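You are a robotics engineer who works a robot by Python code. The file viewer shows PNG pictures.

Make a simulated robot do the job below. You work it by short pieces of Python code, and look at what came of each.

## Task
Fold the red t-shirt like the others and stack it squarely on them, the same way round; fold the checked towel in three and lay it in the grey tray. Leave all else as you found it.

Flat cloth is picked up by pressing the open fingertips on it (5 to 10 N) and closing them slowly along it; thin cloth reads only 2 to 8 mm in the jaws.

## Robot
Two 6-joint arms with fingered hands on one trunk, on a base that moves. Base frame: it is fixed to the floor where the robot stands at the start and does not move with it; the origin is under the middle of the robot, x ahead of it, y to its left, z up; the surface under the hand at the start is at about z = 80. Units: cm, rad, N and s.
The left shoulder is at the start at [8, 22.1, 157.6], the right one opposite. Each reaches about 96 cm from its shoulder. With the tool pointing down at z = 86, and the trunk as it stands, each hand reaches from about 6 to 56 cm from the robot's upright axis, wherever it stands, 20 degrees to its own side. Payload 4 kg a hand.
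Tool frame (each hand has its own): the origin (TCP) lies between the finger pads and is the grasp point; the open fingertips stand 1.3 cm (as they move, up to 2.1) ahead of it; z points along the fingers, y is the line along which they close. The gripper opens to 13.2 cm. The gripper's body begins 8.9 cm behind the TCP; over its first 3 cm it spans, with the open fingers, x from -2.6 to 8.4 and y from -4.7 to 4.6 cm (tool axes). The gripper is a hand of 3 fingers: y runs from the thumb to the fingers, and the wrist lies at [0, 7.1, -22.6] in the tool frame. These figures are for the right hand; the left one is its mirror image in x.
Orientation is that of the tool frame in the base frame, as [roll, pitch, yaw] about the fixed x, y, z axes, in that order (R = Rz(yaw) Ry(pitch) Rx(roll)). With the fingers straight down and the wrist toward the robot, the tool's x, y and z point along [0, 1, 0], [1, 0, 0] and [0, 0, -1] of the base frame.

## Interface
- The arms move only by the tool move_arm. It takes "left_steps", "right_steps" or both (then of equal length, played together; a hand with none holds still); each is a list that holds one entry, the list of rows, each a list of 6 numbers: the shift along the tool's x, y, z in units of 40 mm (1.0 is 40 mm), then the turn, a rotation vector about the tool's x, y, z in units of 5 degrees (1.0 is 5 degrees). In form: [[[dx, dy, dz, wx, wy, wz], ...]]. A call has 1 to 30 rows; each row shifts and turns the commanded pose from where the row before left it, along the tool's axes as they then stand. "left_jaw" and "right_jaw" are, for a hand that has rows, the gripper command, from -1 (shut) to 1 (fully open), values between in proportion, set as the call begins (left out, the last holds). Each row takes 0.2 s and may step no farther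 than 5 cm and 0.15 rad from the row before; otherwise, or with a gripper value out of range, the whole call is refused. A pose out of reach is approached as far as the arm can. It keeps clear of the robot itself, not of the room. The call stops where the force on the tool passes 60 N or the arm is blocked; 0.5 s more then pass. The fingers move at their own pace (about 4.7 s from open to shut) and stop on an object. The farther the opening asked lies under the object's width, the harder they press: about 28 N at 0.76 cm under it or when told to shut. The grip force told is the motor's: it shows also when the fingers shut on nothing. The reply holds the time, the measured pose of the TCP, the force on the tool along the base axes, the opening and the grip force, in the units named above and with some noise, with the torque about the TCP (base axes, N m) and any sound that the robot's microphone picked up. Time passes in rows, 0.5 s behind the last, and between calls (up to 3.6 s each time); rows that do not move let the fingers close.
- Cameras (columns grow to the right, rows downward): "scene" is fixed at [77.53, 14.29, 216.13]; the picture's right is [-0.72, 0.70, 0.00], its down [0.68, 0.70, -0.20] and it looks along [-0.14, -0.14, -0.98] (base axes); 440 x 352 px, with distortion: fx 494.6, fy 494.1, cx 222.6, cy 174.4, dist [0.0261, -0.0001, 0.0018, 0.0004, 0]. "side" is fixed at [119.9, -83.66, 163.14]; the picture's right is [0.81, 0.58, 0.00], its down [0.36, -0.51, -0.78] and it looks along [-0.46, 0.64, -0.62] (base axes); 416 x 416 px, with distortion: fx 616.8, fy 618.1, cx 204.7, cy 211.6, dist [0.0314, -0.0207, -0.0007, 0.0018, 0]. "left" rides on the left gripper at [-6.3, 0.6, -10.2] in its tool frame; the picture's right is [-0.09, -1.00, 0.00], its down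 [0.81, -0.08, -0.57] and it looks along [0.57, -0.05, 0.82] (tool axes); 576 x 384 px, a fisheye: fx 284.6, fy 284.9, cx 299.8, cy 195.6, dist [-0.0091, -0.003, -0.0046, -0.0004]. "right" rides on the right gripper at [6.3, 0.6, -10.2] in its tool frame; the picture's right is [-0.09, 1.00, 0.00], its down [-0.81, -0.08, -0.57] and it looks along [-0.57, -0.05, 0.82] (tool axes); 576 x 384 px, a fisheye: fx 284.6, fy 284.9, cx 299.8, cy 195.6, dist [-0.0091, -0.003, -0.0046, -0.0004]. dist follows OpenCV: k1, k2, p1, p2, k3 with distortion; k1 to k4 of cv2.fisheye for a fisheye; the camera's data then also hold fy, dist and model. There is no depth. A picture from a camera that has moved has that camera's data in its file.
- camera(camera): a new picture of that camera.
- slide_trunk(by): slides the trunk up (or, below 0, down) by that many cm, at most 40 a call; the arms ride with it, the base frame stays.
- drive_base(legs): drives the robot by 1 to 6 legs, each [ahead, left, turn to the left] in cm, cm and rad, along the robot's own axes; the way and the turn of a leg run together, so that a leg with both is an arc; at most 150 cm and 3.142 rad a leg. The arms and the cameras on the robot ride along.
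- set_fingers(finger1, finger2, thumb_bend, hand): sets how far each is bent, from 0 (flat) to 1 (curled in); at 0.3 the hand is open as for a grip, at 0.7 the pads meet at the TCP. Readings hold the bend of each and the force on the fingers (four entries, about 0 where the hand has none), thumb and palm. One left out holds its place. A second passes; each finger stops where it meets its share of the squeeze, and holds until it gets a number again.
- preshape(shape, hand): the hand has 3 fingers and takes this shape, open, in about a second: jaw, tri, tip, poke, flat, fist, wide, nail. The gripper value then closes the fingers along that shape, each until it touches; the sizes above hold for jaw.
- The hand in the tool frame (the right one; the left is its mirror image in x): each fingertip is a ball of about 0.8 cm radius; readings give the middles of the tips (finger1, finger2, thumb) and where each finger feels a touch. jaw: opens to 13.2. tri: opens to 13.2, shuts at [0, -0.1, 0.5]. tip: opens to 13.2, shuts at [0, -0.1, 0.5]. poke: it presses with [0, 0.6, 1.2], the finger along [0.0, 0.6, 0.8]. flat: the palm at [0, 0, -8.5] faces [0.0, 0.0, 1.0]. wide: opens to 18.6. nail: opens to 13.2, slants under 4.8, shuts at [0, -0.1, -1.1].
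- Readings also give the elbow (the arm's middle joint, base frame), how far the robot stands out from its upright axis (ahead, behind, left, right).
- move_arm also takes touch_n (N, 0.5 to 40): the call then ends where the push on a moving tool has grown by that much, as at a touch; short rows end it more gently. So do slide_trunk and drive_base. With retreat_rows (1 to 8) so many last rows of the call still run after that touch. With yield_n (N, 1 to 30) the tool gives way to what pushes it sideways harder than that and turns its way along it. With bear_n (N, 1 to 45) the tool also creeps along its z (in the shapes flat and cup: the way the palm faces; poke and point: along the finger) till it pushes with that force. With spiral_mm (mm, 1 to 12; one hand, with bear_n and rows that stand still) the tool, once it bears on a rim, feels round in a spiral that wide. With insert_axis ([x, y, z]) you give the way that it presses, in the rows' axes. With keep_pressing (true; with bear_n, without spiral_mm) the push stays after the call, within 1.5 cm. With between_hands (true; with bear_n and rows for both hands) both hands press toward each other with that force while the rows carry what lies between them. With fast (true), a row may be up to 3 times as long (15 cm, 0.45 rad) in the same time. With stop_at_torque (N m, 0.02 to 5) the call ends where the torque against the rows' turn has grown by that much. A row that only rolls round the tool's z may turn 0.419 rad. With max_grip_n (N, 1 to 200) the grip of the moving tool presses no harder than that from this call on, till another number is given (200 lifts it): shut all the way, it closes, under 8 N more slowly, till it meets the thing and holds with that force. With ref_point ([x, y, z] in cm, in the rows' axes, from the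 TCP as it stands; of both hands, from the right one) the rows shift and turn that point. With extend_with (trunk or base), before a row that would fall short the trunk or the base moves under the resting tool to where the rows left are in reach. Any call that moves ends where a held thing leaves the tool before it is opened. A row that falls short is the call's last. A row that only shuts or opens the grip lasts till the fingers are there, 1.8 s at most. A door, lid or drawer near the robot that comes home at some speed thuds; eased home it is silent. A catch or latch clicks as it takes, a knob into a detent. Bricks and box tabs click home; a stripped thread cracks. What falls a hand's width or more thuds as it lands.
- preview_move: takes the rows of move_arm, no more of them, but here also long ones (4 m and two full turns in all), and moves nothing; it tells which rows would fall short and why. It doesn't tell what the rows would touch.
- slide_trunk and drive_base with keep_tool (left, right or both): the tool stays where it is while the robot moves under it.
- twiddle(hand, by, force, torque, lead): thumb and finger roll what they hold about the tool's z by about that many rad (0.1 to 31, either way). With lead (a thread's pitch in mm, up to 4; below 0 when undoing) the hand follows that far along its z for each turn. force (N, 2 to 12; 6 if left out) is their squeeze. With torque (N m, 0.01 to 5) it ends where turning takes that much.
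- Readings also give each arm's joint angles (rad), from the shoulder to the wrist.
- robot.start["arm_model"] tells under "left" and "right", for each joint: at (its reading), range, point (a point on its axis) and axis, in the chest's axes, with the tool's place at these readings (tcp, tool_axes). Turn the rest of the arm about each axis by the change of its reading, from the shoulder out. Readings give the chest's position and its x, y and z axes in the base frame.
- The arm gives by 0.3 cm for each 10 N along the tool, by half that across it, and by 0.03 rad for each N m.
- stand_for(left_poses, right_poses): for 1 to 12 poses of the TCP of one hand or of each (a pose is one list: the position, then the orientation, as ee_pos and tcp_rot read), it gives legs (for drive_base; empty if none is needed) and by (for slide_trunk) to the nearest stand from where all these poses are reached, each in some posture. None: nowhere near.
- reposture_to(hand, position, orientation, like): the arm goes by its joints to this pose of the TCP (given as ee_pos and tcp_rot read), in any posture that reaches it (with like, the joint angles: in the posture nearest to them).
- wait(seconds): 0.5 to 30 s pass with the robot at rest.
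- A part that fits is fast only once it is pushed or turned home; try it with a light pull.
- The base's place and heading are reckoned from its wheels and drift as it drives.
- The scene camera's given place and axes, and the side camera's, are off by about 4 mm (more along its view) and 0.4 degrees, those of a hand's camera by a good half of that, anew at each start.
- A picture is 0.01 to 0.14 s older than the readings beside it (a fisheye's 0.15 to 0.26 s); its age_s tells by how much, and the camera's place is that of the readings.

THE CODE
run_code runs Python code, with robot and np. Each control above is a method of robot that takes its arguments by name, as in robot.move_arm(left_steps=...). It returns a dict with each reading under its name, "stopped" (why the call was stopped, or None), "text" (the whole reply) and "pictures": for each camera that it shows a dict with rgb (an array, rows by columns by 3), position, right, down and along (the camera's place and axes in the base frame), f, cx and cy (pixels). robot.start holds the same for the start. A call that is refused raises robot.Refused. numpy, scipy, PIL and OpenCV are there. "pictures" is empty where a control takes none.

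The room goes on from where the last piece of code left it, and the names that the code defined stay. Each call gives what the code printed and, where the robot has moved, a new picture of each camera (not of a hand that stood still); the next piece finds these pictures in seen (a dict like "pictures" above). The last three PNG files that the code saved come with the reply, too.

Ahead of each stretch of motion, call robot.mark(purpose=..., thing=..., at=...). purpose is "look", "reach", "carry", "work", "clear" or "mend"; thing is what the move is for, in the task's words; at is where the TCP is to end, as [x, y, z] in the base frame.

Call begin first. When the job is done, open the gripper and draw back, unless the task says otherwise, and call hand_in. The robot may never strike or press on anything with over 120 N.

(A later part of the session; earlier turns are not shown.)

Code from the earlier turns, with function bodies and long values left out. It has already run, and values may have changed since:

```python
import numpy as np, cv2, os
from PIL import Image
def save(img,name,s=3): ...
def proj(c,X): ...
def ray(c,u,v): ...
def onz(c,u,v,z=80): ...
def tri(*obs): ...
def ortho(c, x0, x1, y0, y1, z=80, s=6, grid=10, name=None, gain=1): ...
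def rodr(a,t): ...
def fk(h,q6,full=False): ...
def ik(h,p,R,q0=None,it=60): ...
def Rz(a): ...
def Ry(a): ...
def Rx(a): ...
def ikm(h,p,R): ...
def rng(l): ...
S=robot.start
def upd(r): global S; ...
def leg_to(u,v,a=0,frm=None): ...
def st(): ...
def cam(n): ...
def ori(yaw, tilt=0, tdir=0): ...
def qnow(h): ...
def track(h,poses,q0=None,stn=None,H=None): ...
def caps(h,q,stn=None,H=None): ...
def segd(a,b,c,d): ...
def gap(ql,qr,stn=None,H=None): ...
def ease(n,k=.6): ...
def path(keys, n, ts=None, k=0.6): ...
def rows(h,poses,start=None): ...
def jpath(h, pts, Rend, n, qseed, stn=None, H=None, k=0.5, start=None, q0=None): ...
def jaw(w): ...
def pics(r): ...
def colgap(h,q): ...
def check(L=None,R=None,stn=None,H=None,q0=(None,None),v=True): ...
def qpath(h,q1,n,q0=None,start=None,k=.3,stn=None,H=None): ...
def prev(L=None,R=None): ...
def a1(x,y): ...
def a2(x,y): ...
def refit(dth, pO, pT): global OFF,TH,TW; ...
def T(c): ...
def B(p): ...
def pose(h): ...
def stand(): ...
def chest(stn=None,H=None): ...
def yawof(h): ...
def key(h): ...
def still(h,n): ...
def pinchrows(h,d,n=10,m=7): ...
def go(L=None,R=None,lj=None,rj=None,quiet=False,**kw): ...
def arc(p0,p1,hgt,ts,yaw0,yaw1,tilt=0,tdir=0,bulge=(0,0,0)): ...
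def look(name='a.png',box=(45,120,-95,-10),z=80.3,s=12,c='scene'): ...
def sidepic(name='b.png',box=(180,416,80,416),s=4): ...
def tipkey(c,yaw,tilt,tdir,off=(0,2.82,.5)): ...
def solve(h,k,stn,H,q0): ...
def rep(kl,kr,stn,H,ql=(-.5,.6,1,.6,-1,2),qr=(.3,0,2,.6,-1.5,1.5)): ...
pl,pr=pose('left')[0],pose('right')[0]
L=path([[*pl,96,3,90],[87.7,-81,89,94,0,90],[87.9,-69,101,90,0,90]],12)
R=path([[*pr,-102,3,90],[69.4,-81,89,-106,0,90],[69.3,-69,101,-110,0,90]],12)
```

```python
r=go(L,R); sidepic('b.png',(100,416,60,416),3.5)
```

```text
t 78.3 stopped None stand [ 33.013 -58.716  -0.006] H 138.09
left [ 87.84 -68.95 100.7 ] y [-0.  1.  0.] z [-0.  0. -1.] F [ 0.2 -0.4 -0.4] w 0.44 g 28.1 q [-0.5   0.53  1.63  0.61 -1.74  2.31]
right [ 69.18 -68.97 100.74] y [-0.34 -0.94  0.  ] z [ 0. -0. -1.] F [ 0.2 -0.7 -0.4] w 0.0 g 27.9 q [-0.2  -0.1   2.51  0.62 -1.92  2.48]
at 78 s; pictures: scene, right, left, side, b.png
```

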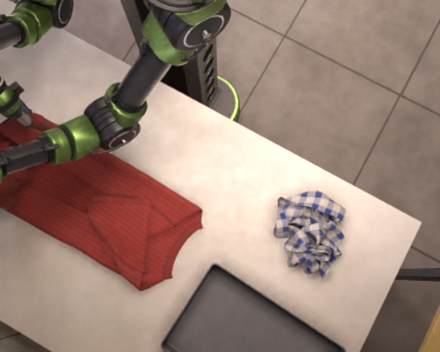

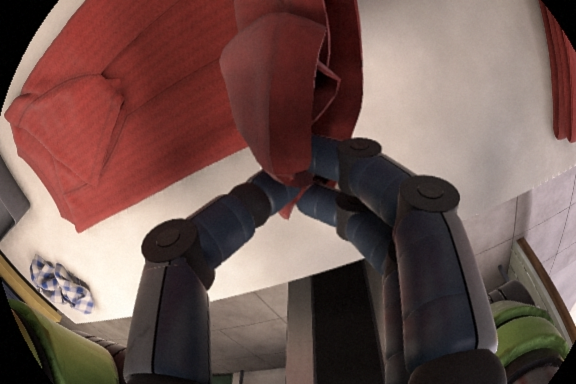

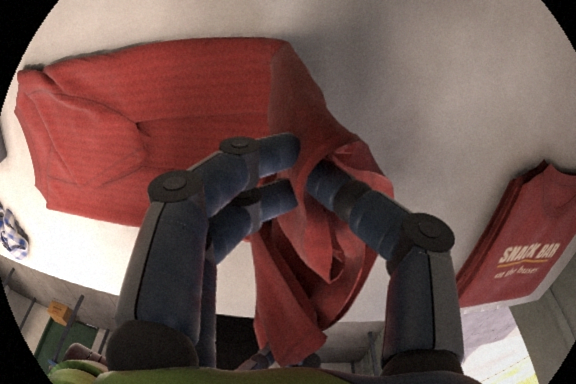

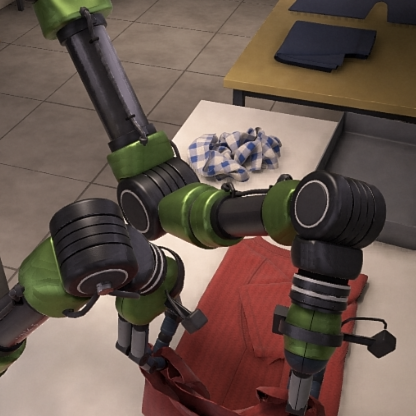

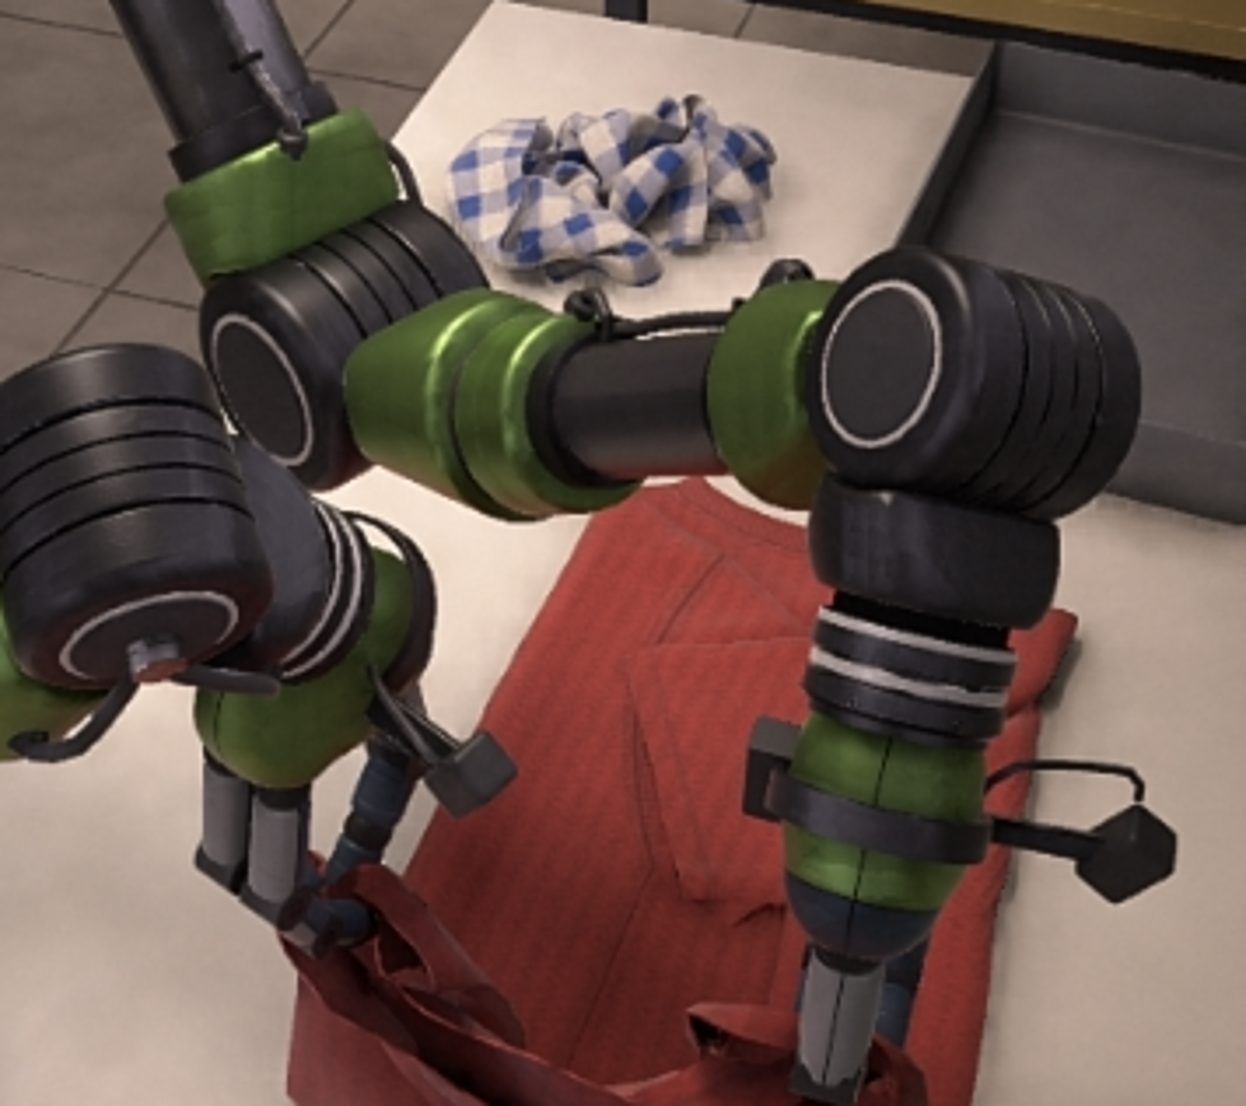

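```python
r=upd(robot.drive_base(legs=[leg_to(33,-28.7,0)])); st(); look(); sidepic('b.png',(100,416,60,416),3.5)
```

```text
t 81.0 stopped None stand [ 33.007 -28.296   0.009] H 138.09
left [ 87.97 -37.41 100.68] y [-0.01  1.    0.  ] z [-0.  0. -1.] F [ 0.3  0.  -0.1] w 0.44 g 27.8 q [-0.5   0.53  1.63  0.61 -1.74  2.31]
right [ 69.38 -37.71 100.76] y [-0.32 -0.95  0.  ] z [ 0. -0. -1.] F [-0.2 -0.  -0.2] w 0.0 g 27.6 q [-0.2  -0.1   2.51  0.62 -1.92  2.48]
at 81 s; pictures: scene, right, left, side, a.png, b.png
```

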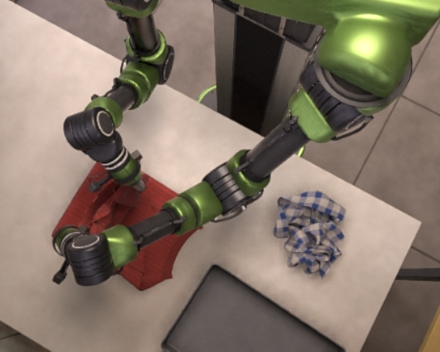

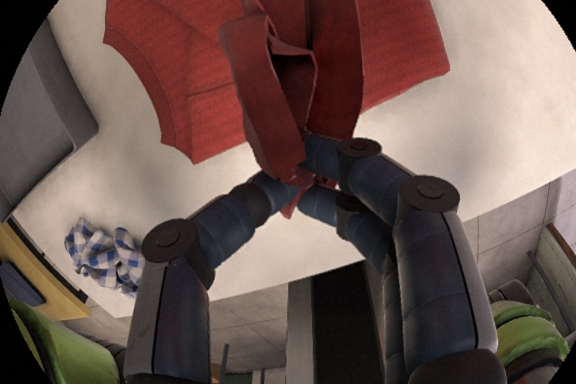

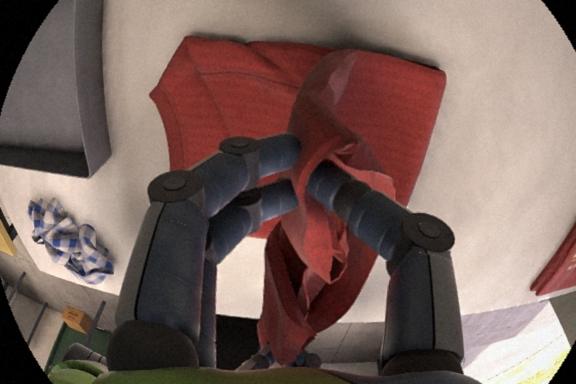

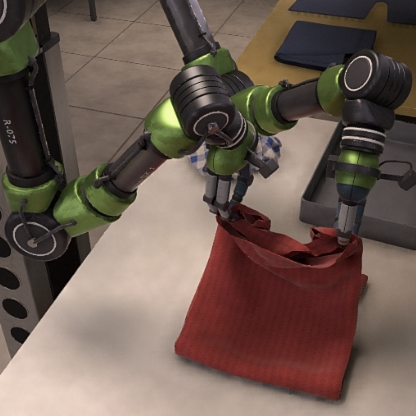

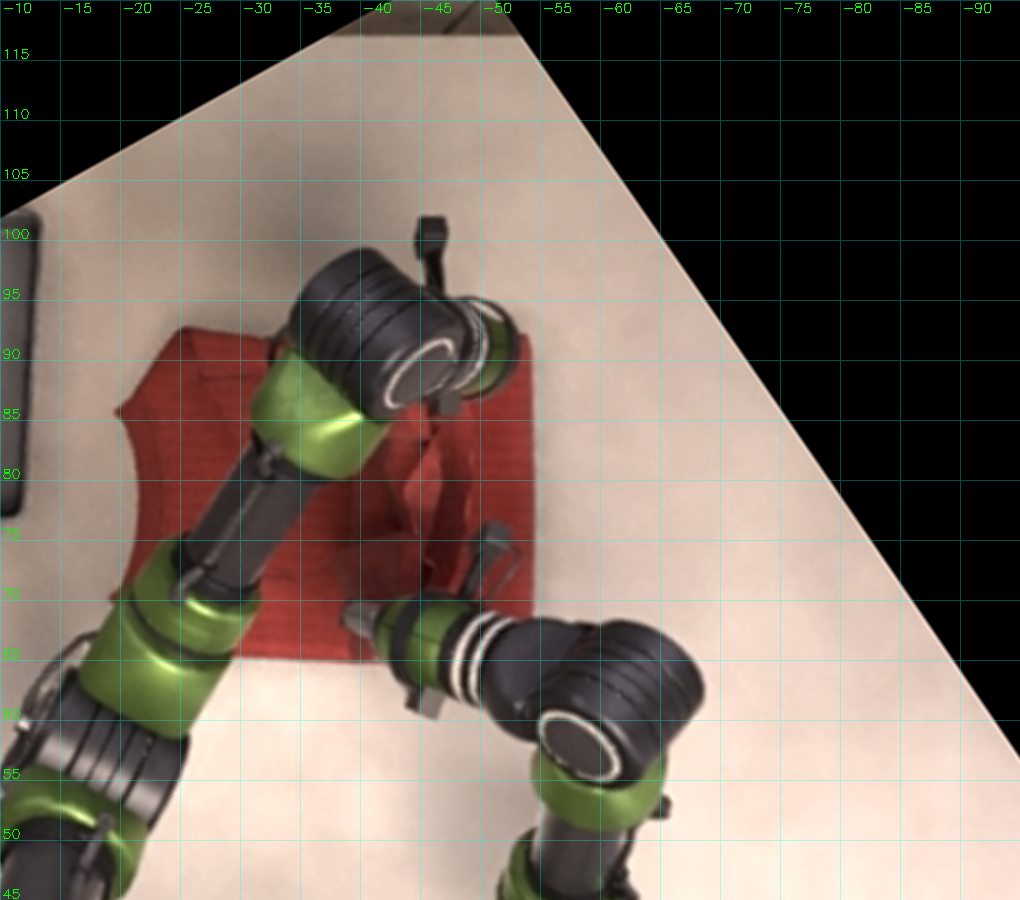

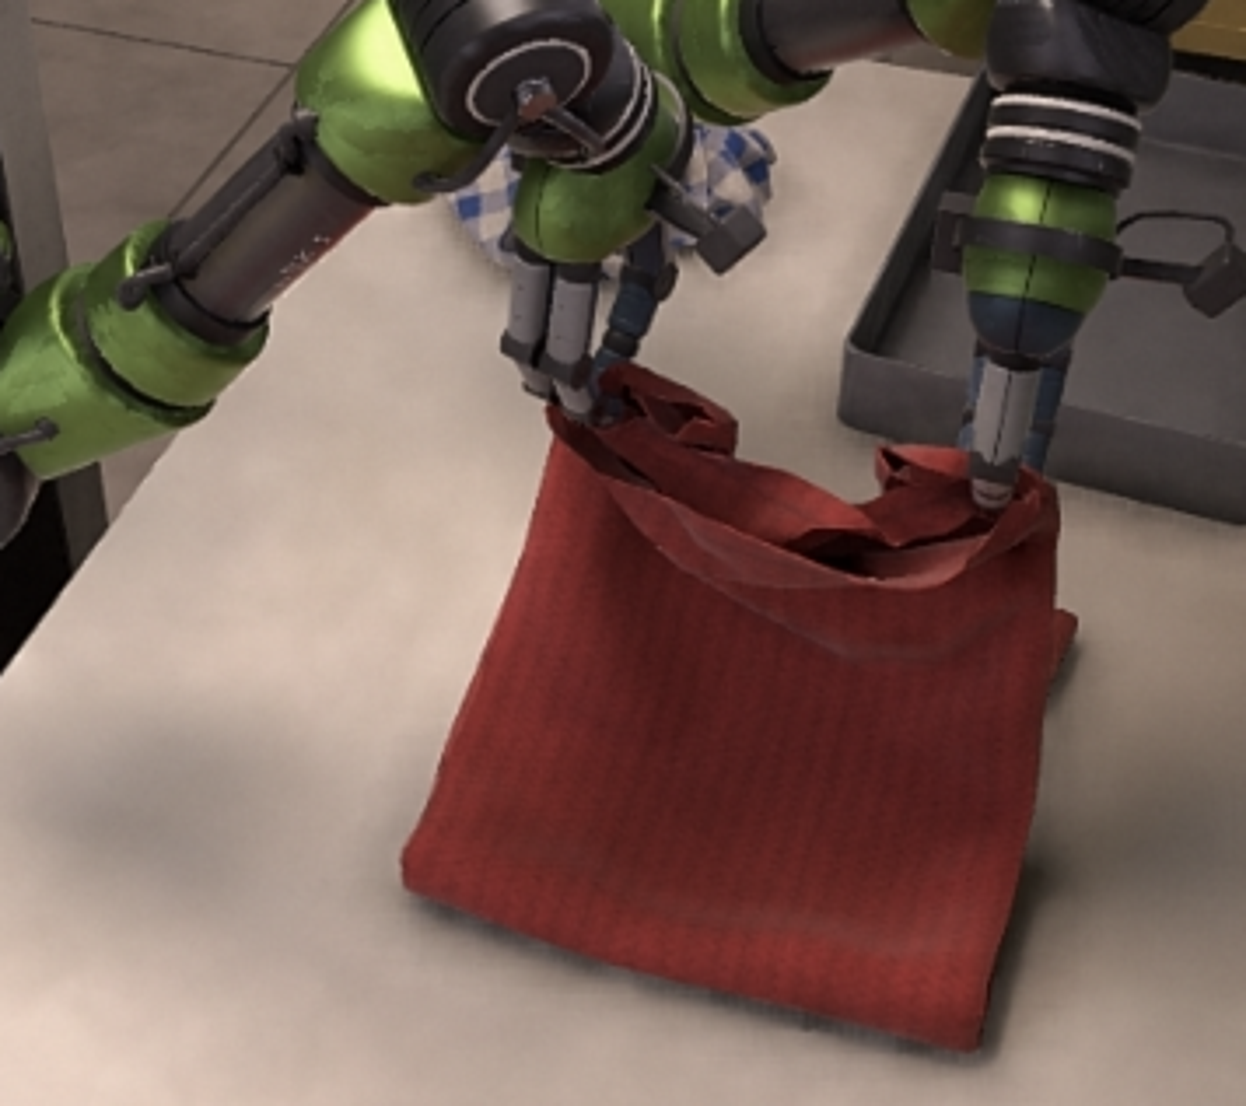

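```python
pl,pr=pose('left')[0],pose('right')[0]
L=path([[*pl,90,0,90],[88.2,-32.5,91.5,88,0,90],[88.4,-29,83.8,86,0,90]],12);R=path([[*pr,-109,0,90],[69.2,-32.5,91.5,-98,0,90],[69,-29,83.8,-90,0,90]],12)
check(L,R); r=go(L,R); look(box=(55,105,-65,-10),s=18); sidepic('b.png',(160,416,100,416),4)
a=ortho(cam('left'),55,105,-65,-10,z=80.6,s=12,grid=5,gain=1.3);b=ortho(cam('right'),55,105,-65,-10,z=80.6,s=12,grid=5,gain=1.3)
Image.fromarray(np.hstack([a,b])).save('c.png')
```

```text
left err 0.02 margin [1.38 1.5  0.96 2.19 0.28 0.73] maxdq 0.05 elbow z 104 qend [-0.34  0.35  1.4   0.67 -1.54  1.88] step 2.1 0.018
right err 0.02 margin [1.41 0.97 0.09 2.24 0.1  0.54] maxdq 0.05 elbow z 100 qend [-0.45 -0.18  2.03  0.61 -1.51  2.1 ] step 2.1 0.037
gap 5.5
column [np.float64(15.6), np.float64(10.2)]
t 85.1 stopped None stand [ 33.004 -28.305   0.009] H 138.09
left [ 88.39 -29.19  83.75] y [0.07 1.   0.  ] z [-0.  0. -1.] F [-0.4  0.3  0.9] w 0.44 g 28.3 q [-0.34  0.34  1.41  0.67 -1.54  1.89]
right [ 69.02 -29.01  83.79] y [-0. -1. -0.] z [ 0.01  0.   -1.  ] F [-0.4 -0.4  1.7] w 0.0 g 27.9 q [-0.46 -0.19  2.04  0.61 -1.5   2.1 ]
at 85 s; pictures: scene, right, left, side, a.png, b.png, c.png
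```

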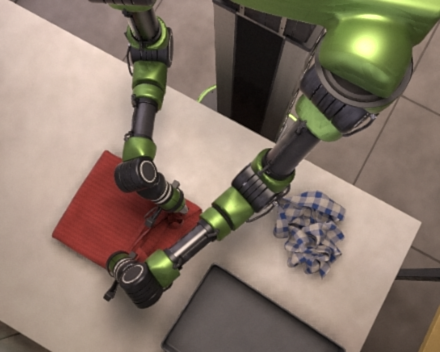

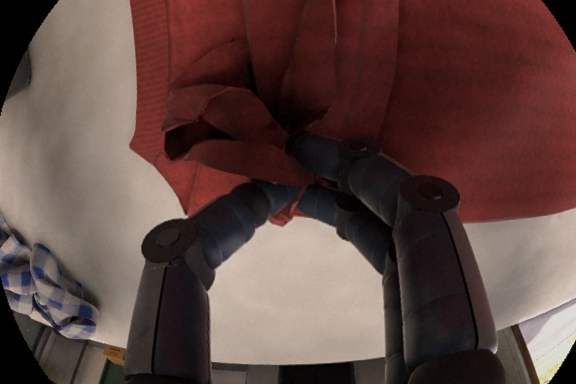

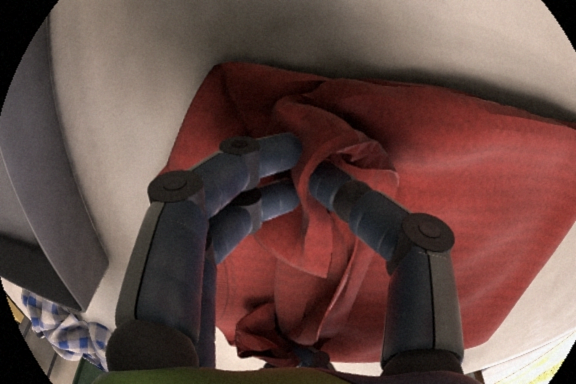

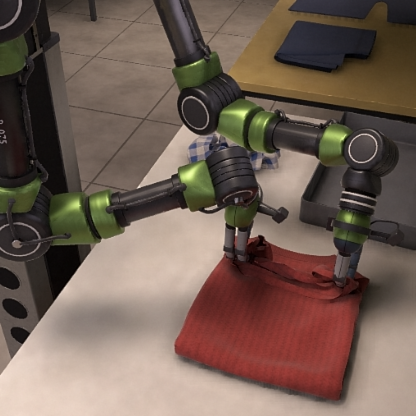

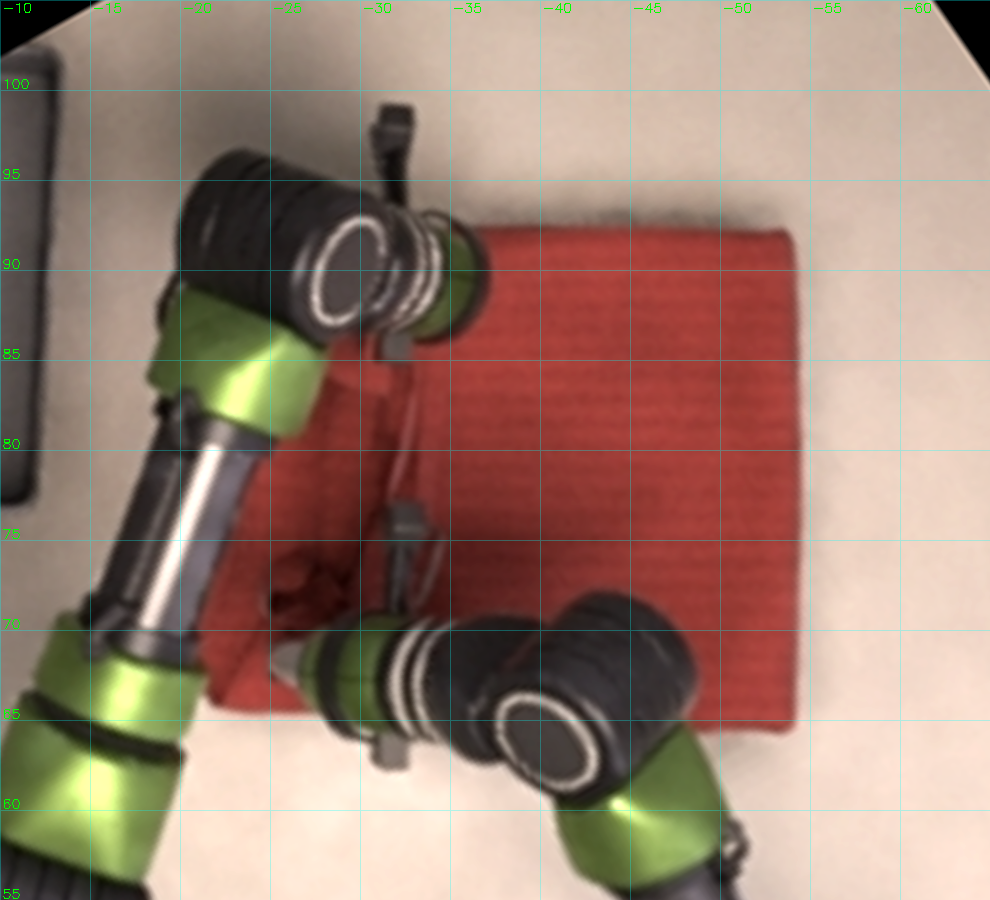

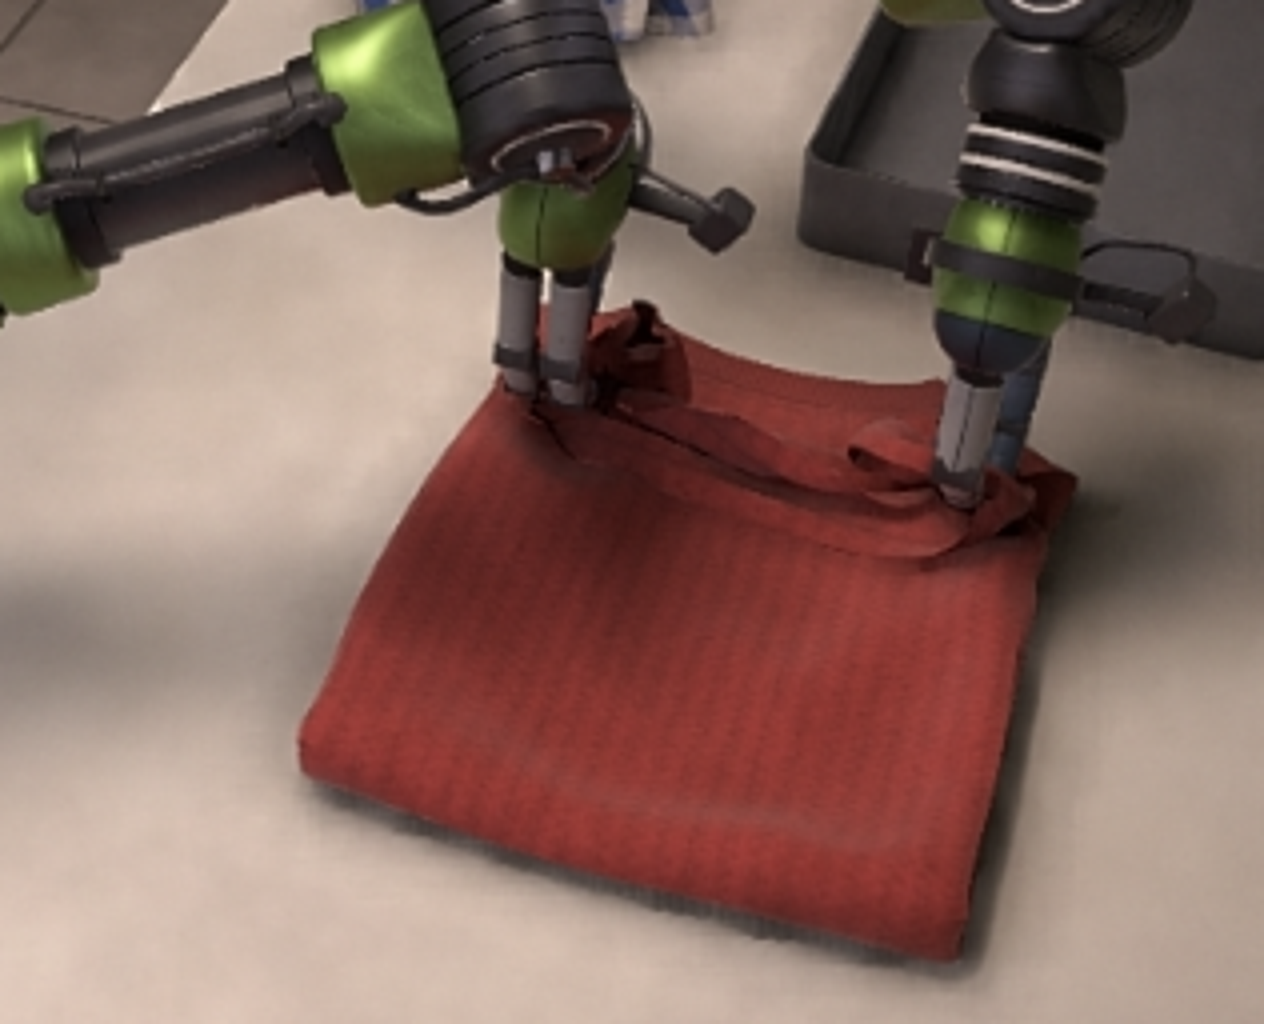

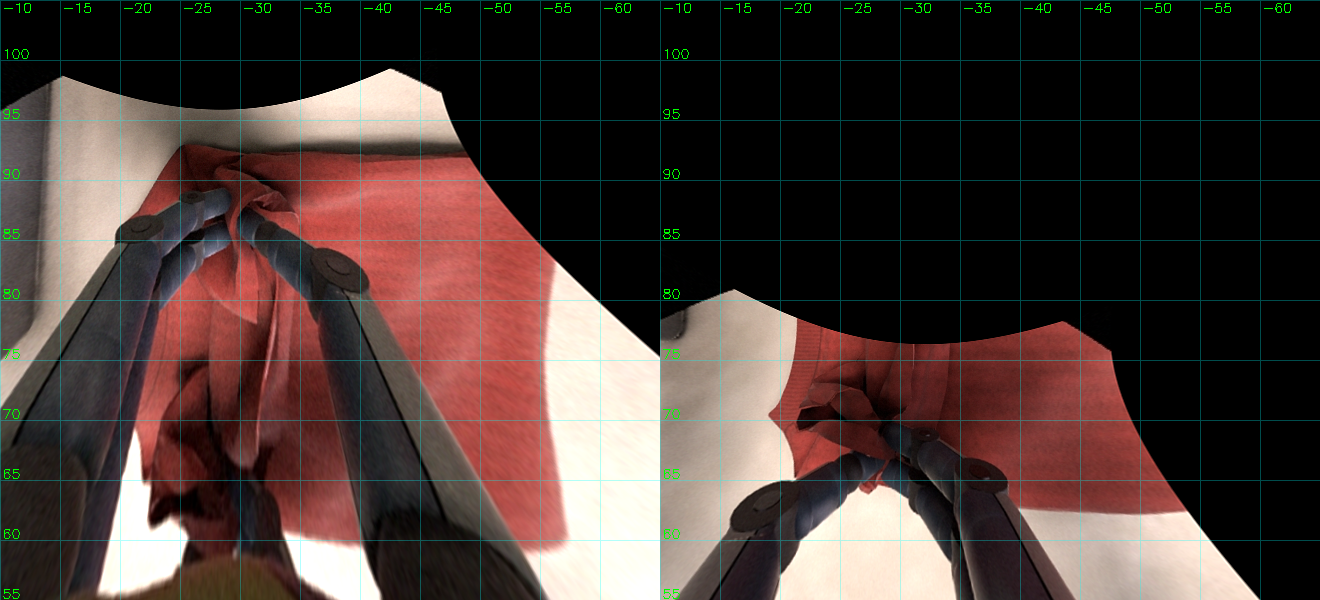

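```python
pl,pr=pose('left')[0],pose('right')[0]
TO6=(0,-3.9,.4);FO6=(0,3.82,.5)
L=path([[*pl,86,0,90],[88.2,-29.2,84.6,86,2,90],tipkey([86.8,-35.3,84.2],88,10,90,TO6)],11,k=.2);R=path([[*pr,-90,0,90],[69.2,-29,84.6,-90,2,90],tipkey([70.6,-35.3,84.2],-90,10,90,FO6)],11,k=.2)
check(L,R); r=go(L,R,lj=jaw(6),rj=jaw(6)); look(box=(55,105,-65,-10),s=18); sidepic('b.png',(200,416,150,416),5)
```

```text
left err 0.01 margin [1.4  1.5  1.14 2.2  0.43 0.95] maxdq 0.02 elbow z 104 qend [-0.46  0.38  1.42  0.48 -1.57  2.05] step 0.4 0.018
right err 0.01 margin [1.42 0.95 0.51 2.03 0.44 0.9 ] maxdq 0.03 elbow z 101 qend [-0.24 -0.2   2.05  0.84 -1.57  1.94] step 0.5 0.018
gap 3.4
column [np.float64(15.3), np.float64(9.5)]
t 87.8 stopped None stand [ 33.004 -28.305   0.009] H 138.09
left [ 86.97 -31.46  85.31] y [0.04 0.98 0.17] z [ 0.    0.17 -0.99] F [-0.   0.2  0.6] w 6.08 g 0.0 q [-0.47  0.37  1.44  0.48 -1.58  2.05]
right [ 70.55 -31.65  85.39] y [-0.   -0.98 -0.17] z [-0.    0.17 -0.98] F [-0.9  1.1  0.7] w 6.03 g 0.0 q [-0.24 -0.21  2.06  0.83 -1.57  1.95]
at 88 s; pictures: scene, right, left, side, a.png, b.png
```

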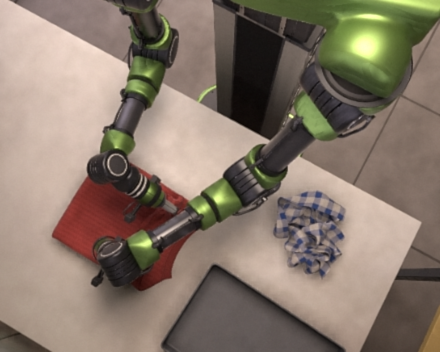

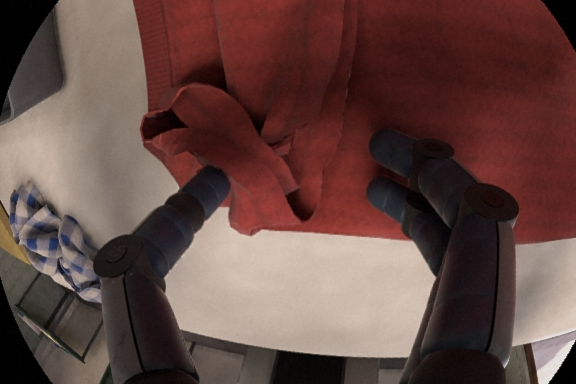

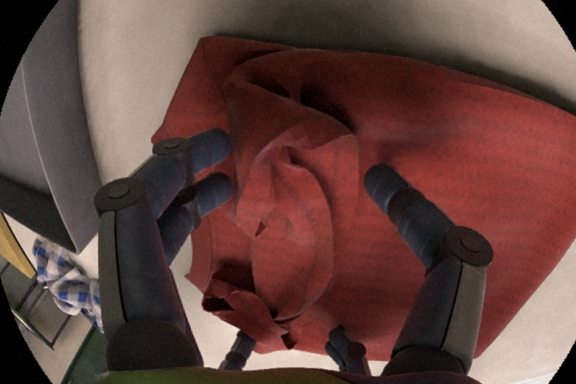

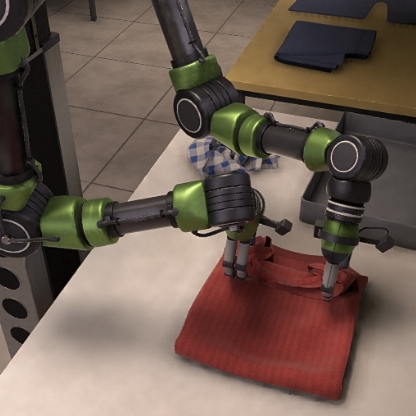

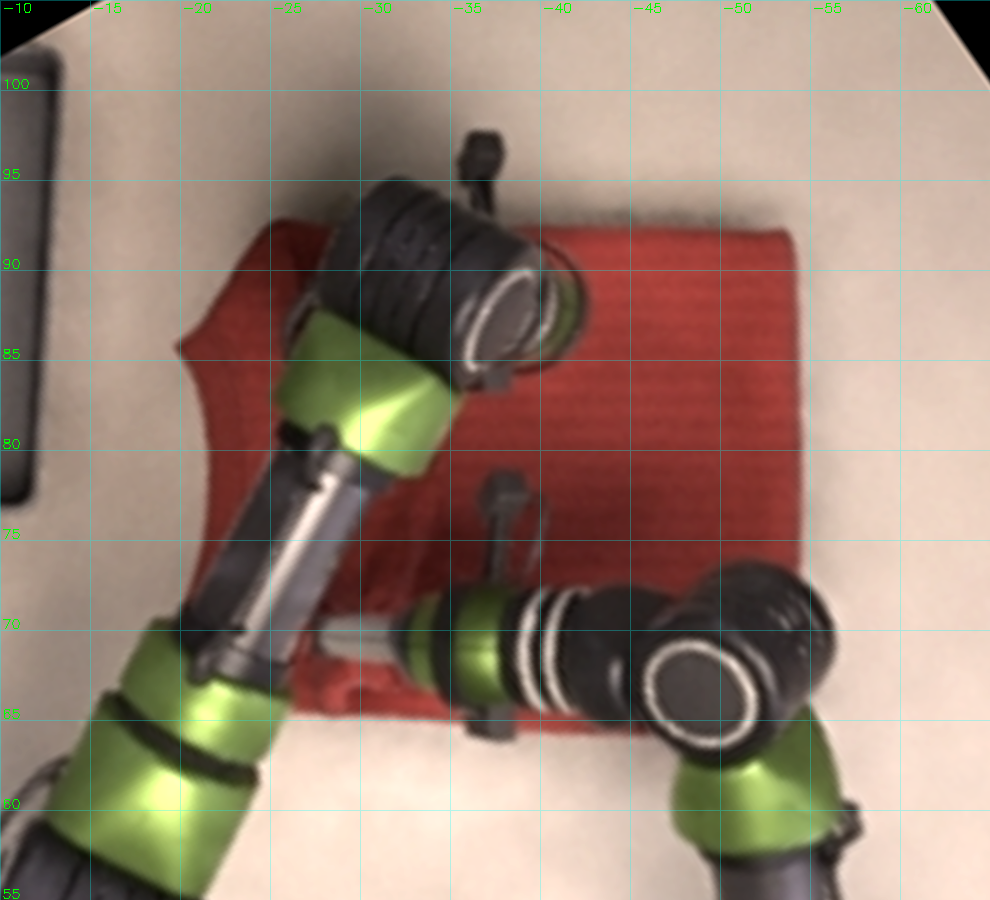

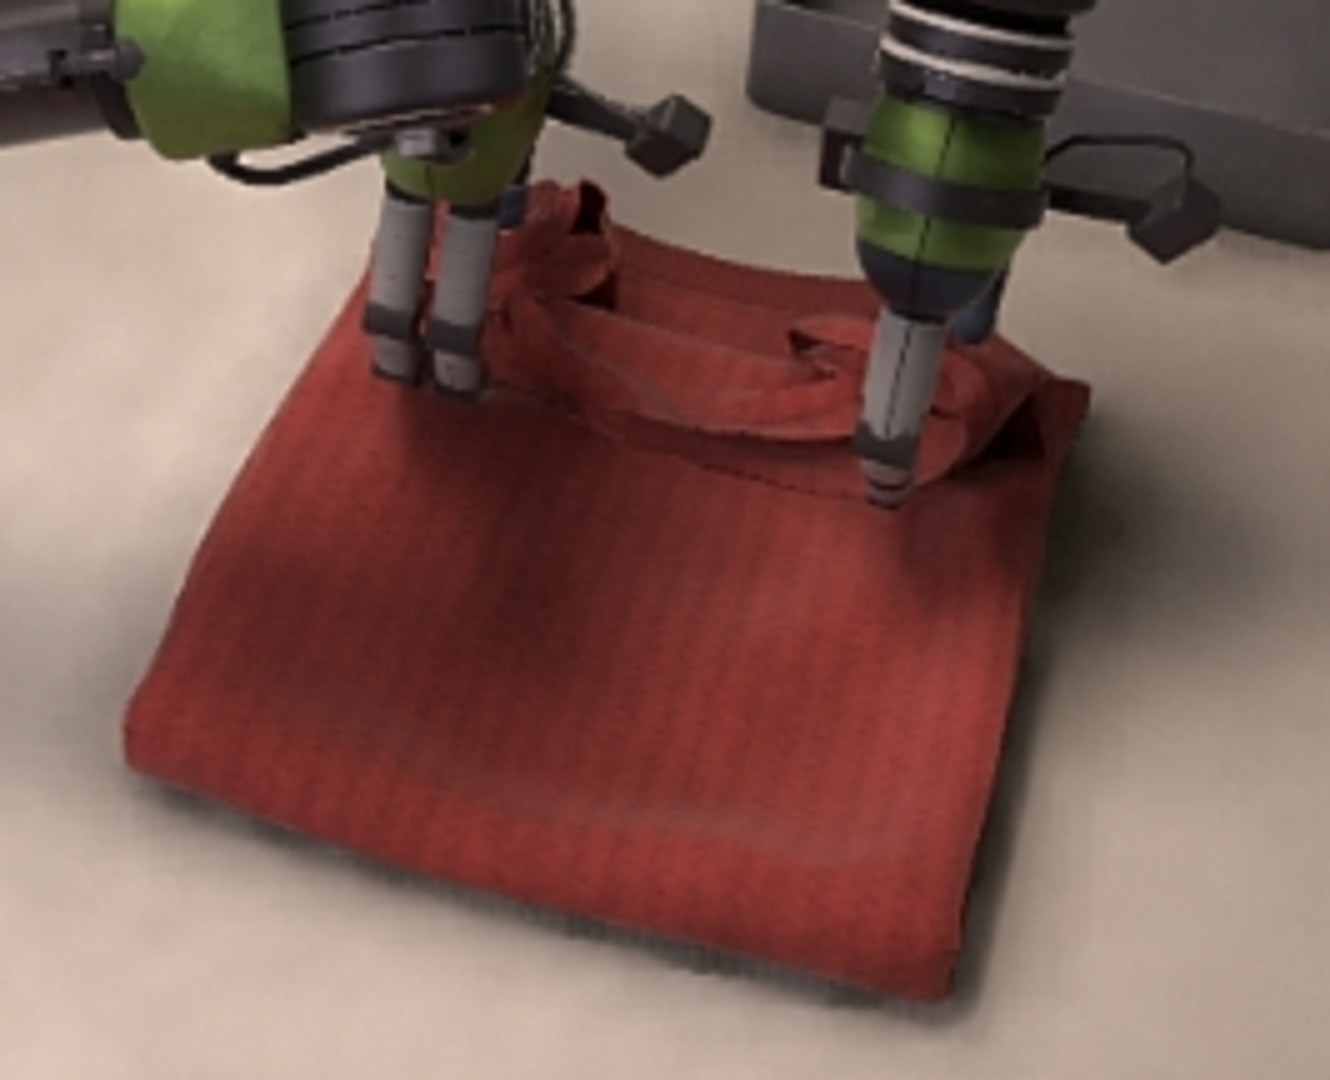

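```python
pl,pr=pose('left')[0],pose('right')[0]
TO=(0,-2.9,.4);FO=(0,2.82,.5)
kl=[[*pl,88,10,90],tipkey([86.6,-35,83.1],88,14,90,TO),tipkey([86.6,-29,82.8],88,16,90,TO),tipkey([86.6,-22.3,82.3],88,16,90,TO),tipkey([86.8,-21.8,85],88,14,90,TO)]
kr=[[*pr,-90,10,90],tipkey([70.3,-35,83.0],-90,14,90,FO),tipkey([70.3,-29,82.7],-90,16,90,FO),tipkey([70.3,-22,82.2],-90,16,90,FO),tipkey([70.1,-21.5,85],-90,14,90,FO)]
ts=[0,.2,.5,.84,1]
L=path(kl,20,ts,k=0);R=path(kr,20,ts,k=0); check(L,R)
robot.mark(purpose='work',thing='red t-shirt, smooth the hem',at=B(L[-1][0]))
r=go(L,R,lj=jaw(4),rj=jaw(4)); look(box=(55,105,-65,-10),s=18); sidepic('b.png',(200,416,150,416),5)
```

```text
left err 0.02 margin [1.36 1.42 0.97 2.41 0.25 0.93] maxdq 0.03 elbow z 103 qend [-0.26  0.28  1.59  0.45 -1.76  1.9 ] step 1.3 0.026
right err 0.02 margin [1.3  0.93 0.53 1.93 0.44 0.84] maxdq 0.04 elbow z 100 qend [-0.57 -0.09  1.94  0.78 -1.31  2.16] step 1.3 0.022
gap 2.2
column [np.float64(15.1), np.float64(8.7)]
>> ['stopped in row 7 (right hand): the held thing left the tool; the commanded pose is now the measured one']
t 89.7 stopped stopped in row 7 (right hand): the held thing left the tool; the commanded pose is now the measured one stand [ 33.004 -28.305   0.009] H 138.09
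left [ 86.69 -30.33  84.02] y [0.04 0.96 0.26] z [ 0.    0.26 -0.96] F [0.1 0.1 0.9] w 4.0 g 0.0 q [-0.49  0.37  1.4   0.39 -1.58  2.06]
right [ 70.35 -30.38  84.03] y [ 0.   -0.97 -0.26] z [-0.    0.26 -0.97] F [-0.5 -0.4  1. ] w 3.93 g 0.0 q [-0.22 -0.23  2.01  0.93 -1.5   1.87]
at 90 s; pictures: scene, right, left, side, a.png, b.png
```

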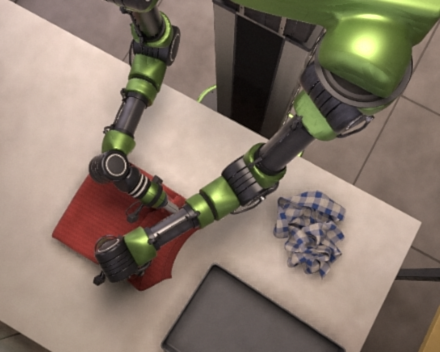

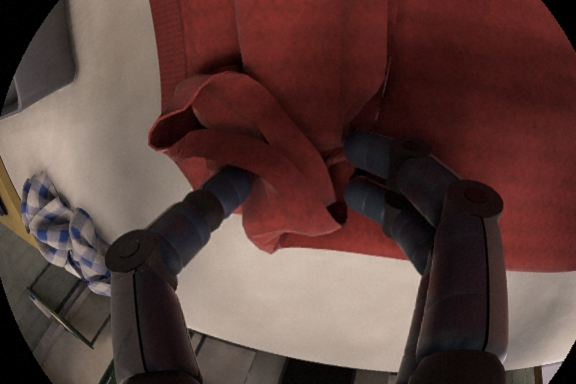

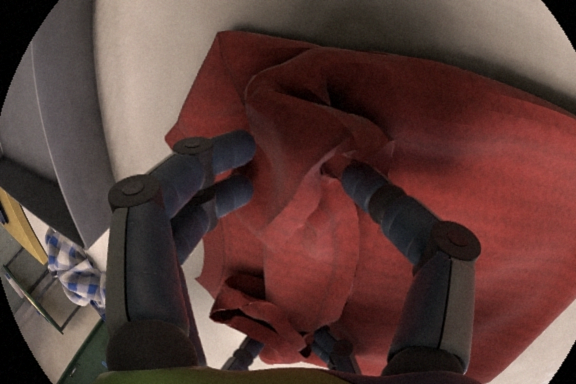

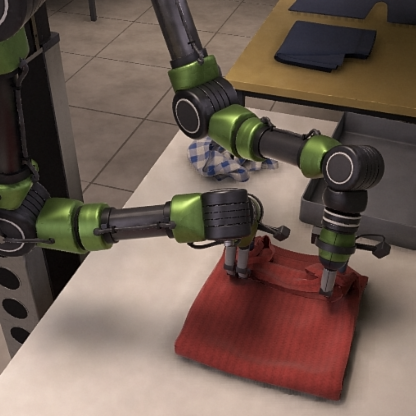

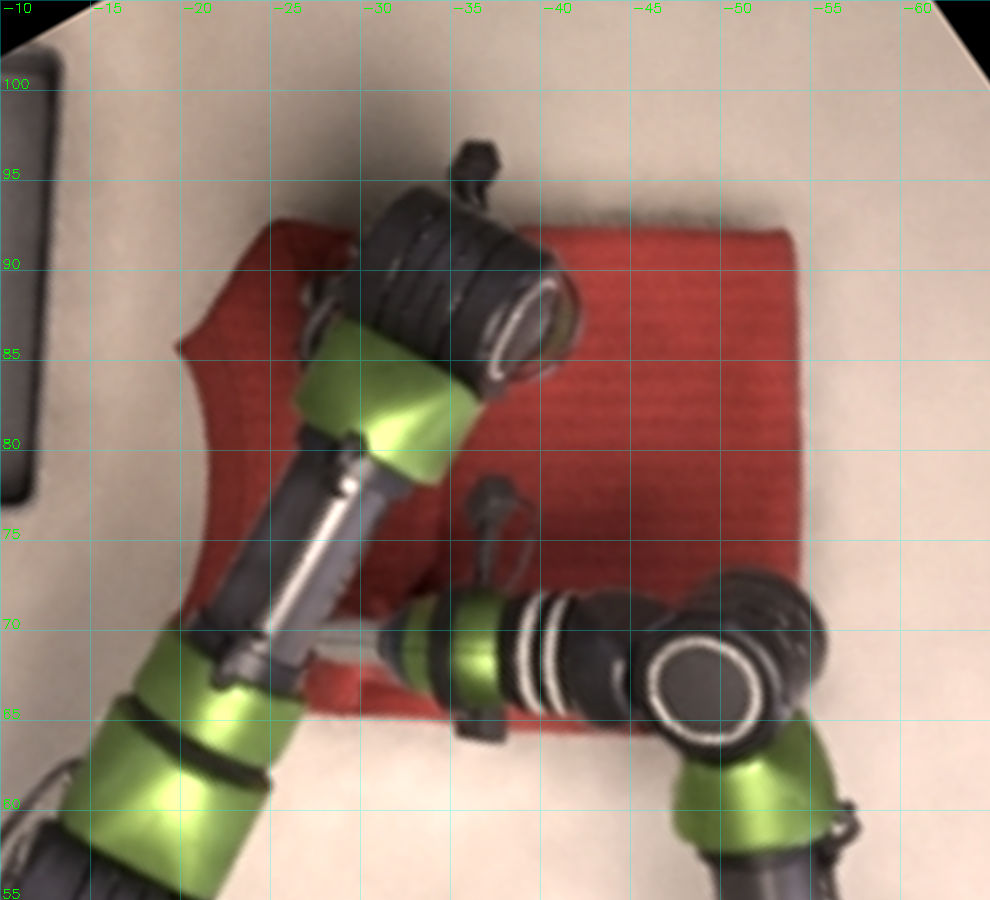

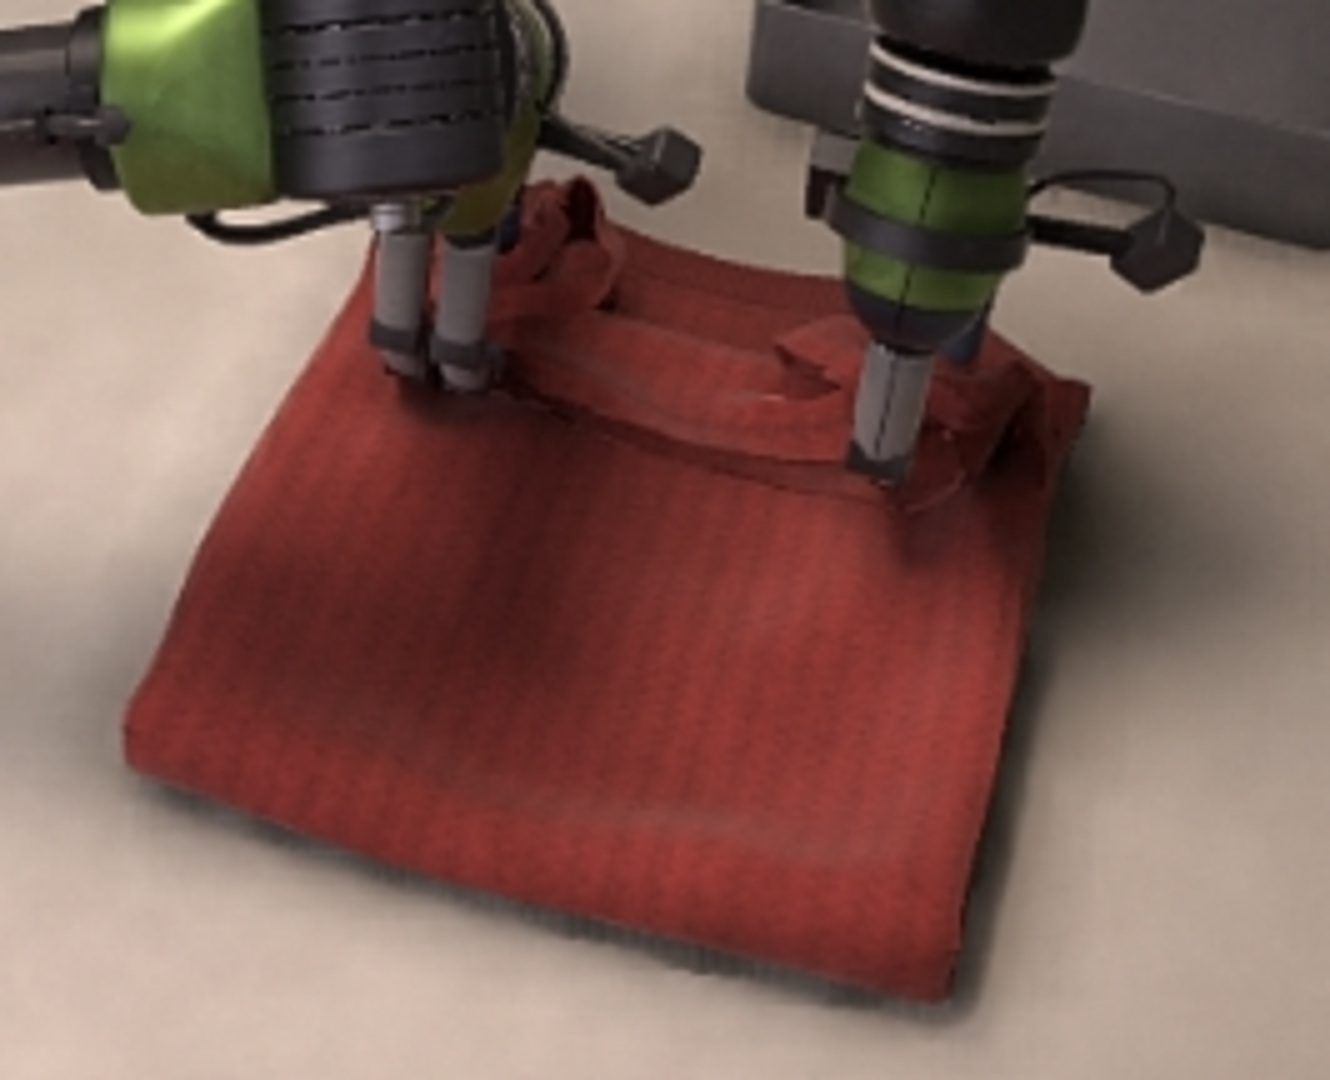

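```python
pl,pr=pose('left')[0],pose('right')[0]
kl=[[*pl,88,15,90],tipkey([86.6,-29,82.8],88,18,90,TO),tipkey([86.6,-22.3,82.3],88,20,90,TO),tipkey([86.8,-21.8,85.5],88,16,90,TO)]
kr=[[*pr,-90,15,90],tipkey([70.3,-29,82.7],-90,18,90,FO),tipkey([70.3,-22,82.2],-90,20,90,FO),tipkey([70.1,-21.5,85.5],-90,16,90,FO)]
ts=[0,.3,.78,1]
L=path(kl,15,ts,k=0);R=path(kr,15,ts,k=0); check(L,R)
r=go(L,R); look(box=(55,105,-65,-10),s=18); sidepic('b.png',(200,416,150,416),5)
```

```text
left err 0.01 margin [1.4  1.44 0.97 2.44 0.23 0.96] maxdq 0.03 elbow z 103 qend [-0.28  0.29  1.6   0.42 -1.77  1.92] step 1.3 0.03
right err 0.02 margin [1.32 0.94 0.58 1.91 0.52 0.86] maxdq 0.06 elbow z 100 qend [-0.55 -0.1   1.96  0.82 -1.31  2.14] step 1.3 0.03
gap 2.0
column [np.float64(15.1), np.float64(9.2)]
t 93.9 stopped None stand [ 33.004 -28.305   0.009] H 138.09
left [ 86.9  -19.07  86.7 ] y [0.04 0.96 0.28] z [ 0.    0.28 -0.96] F [-0.2 -0.3  0.6] w 4.0 g 0.1 q [-0.28  0.28  1.62  0.42 -1.78  1.92]
right [ 70.12 -18.9   86.72] y [ 0.   -0.96 -0.28] z [ 0.    0.28 -0.96] F [-0.2  0.6  0.3] w 4.0 g 0.1 q [-0.56 -0.11  1.97  0.81 -1.3   2.14]
at 94 s; pictures: scene, right, left, side, a.png, b.png
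```

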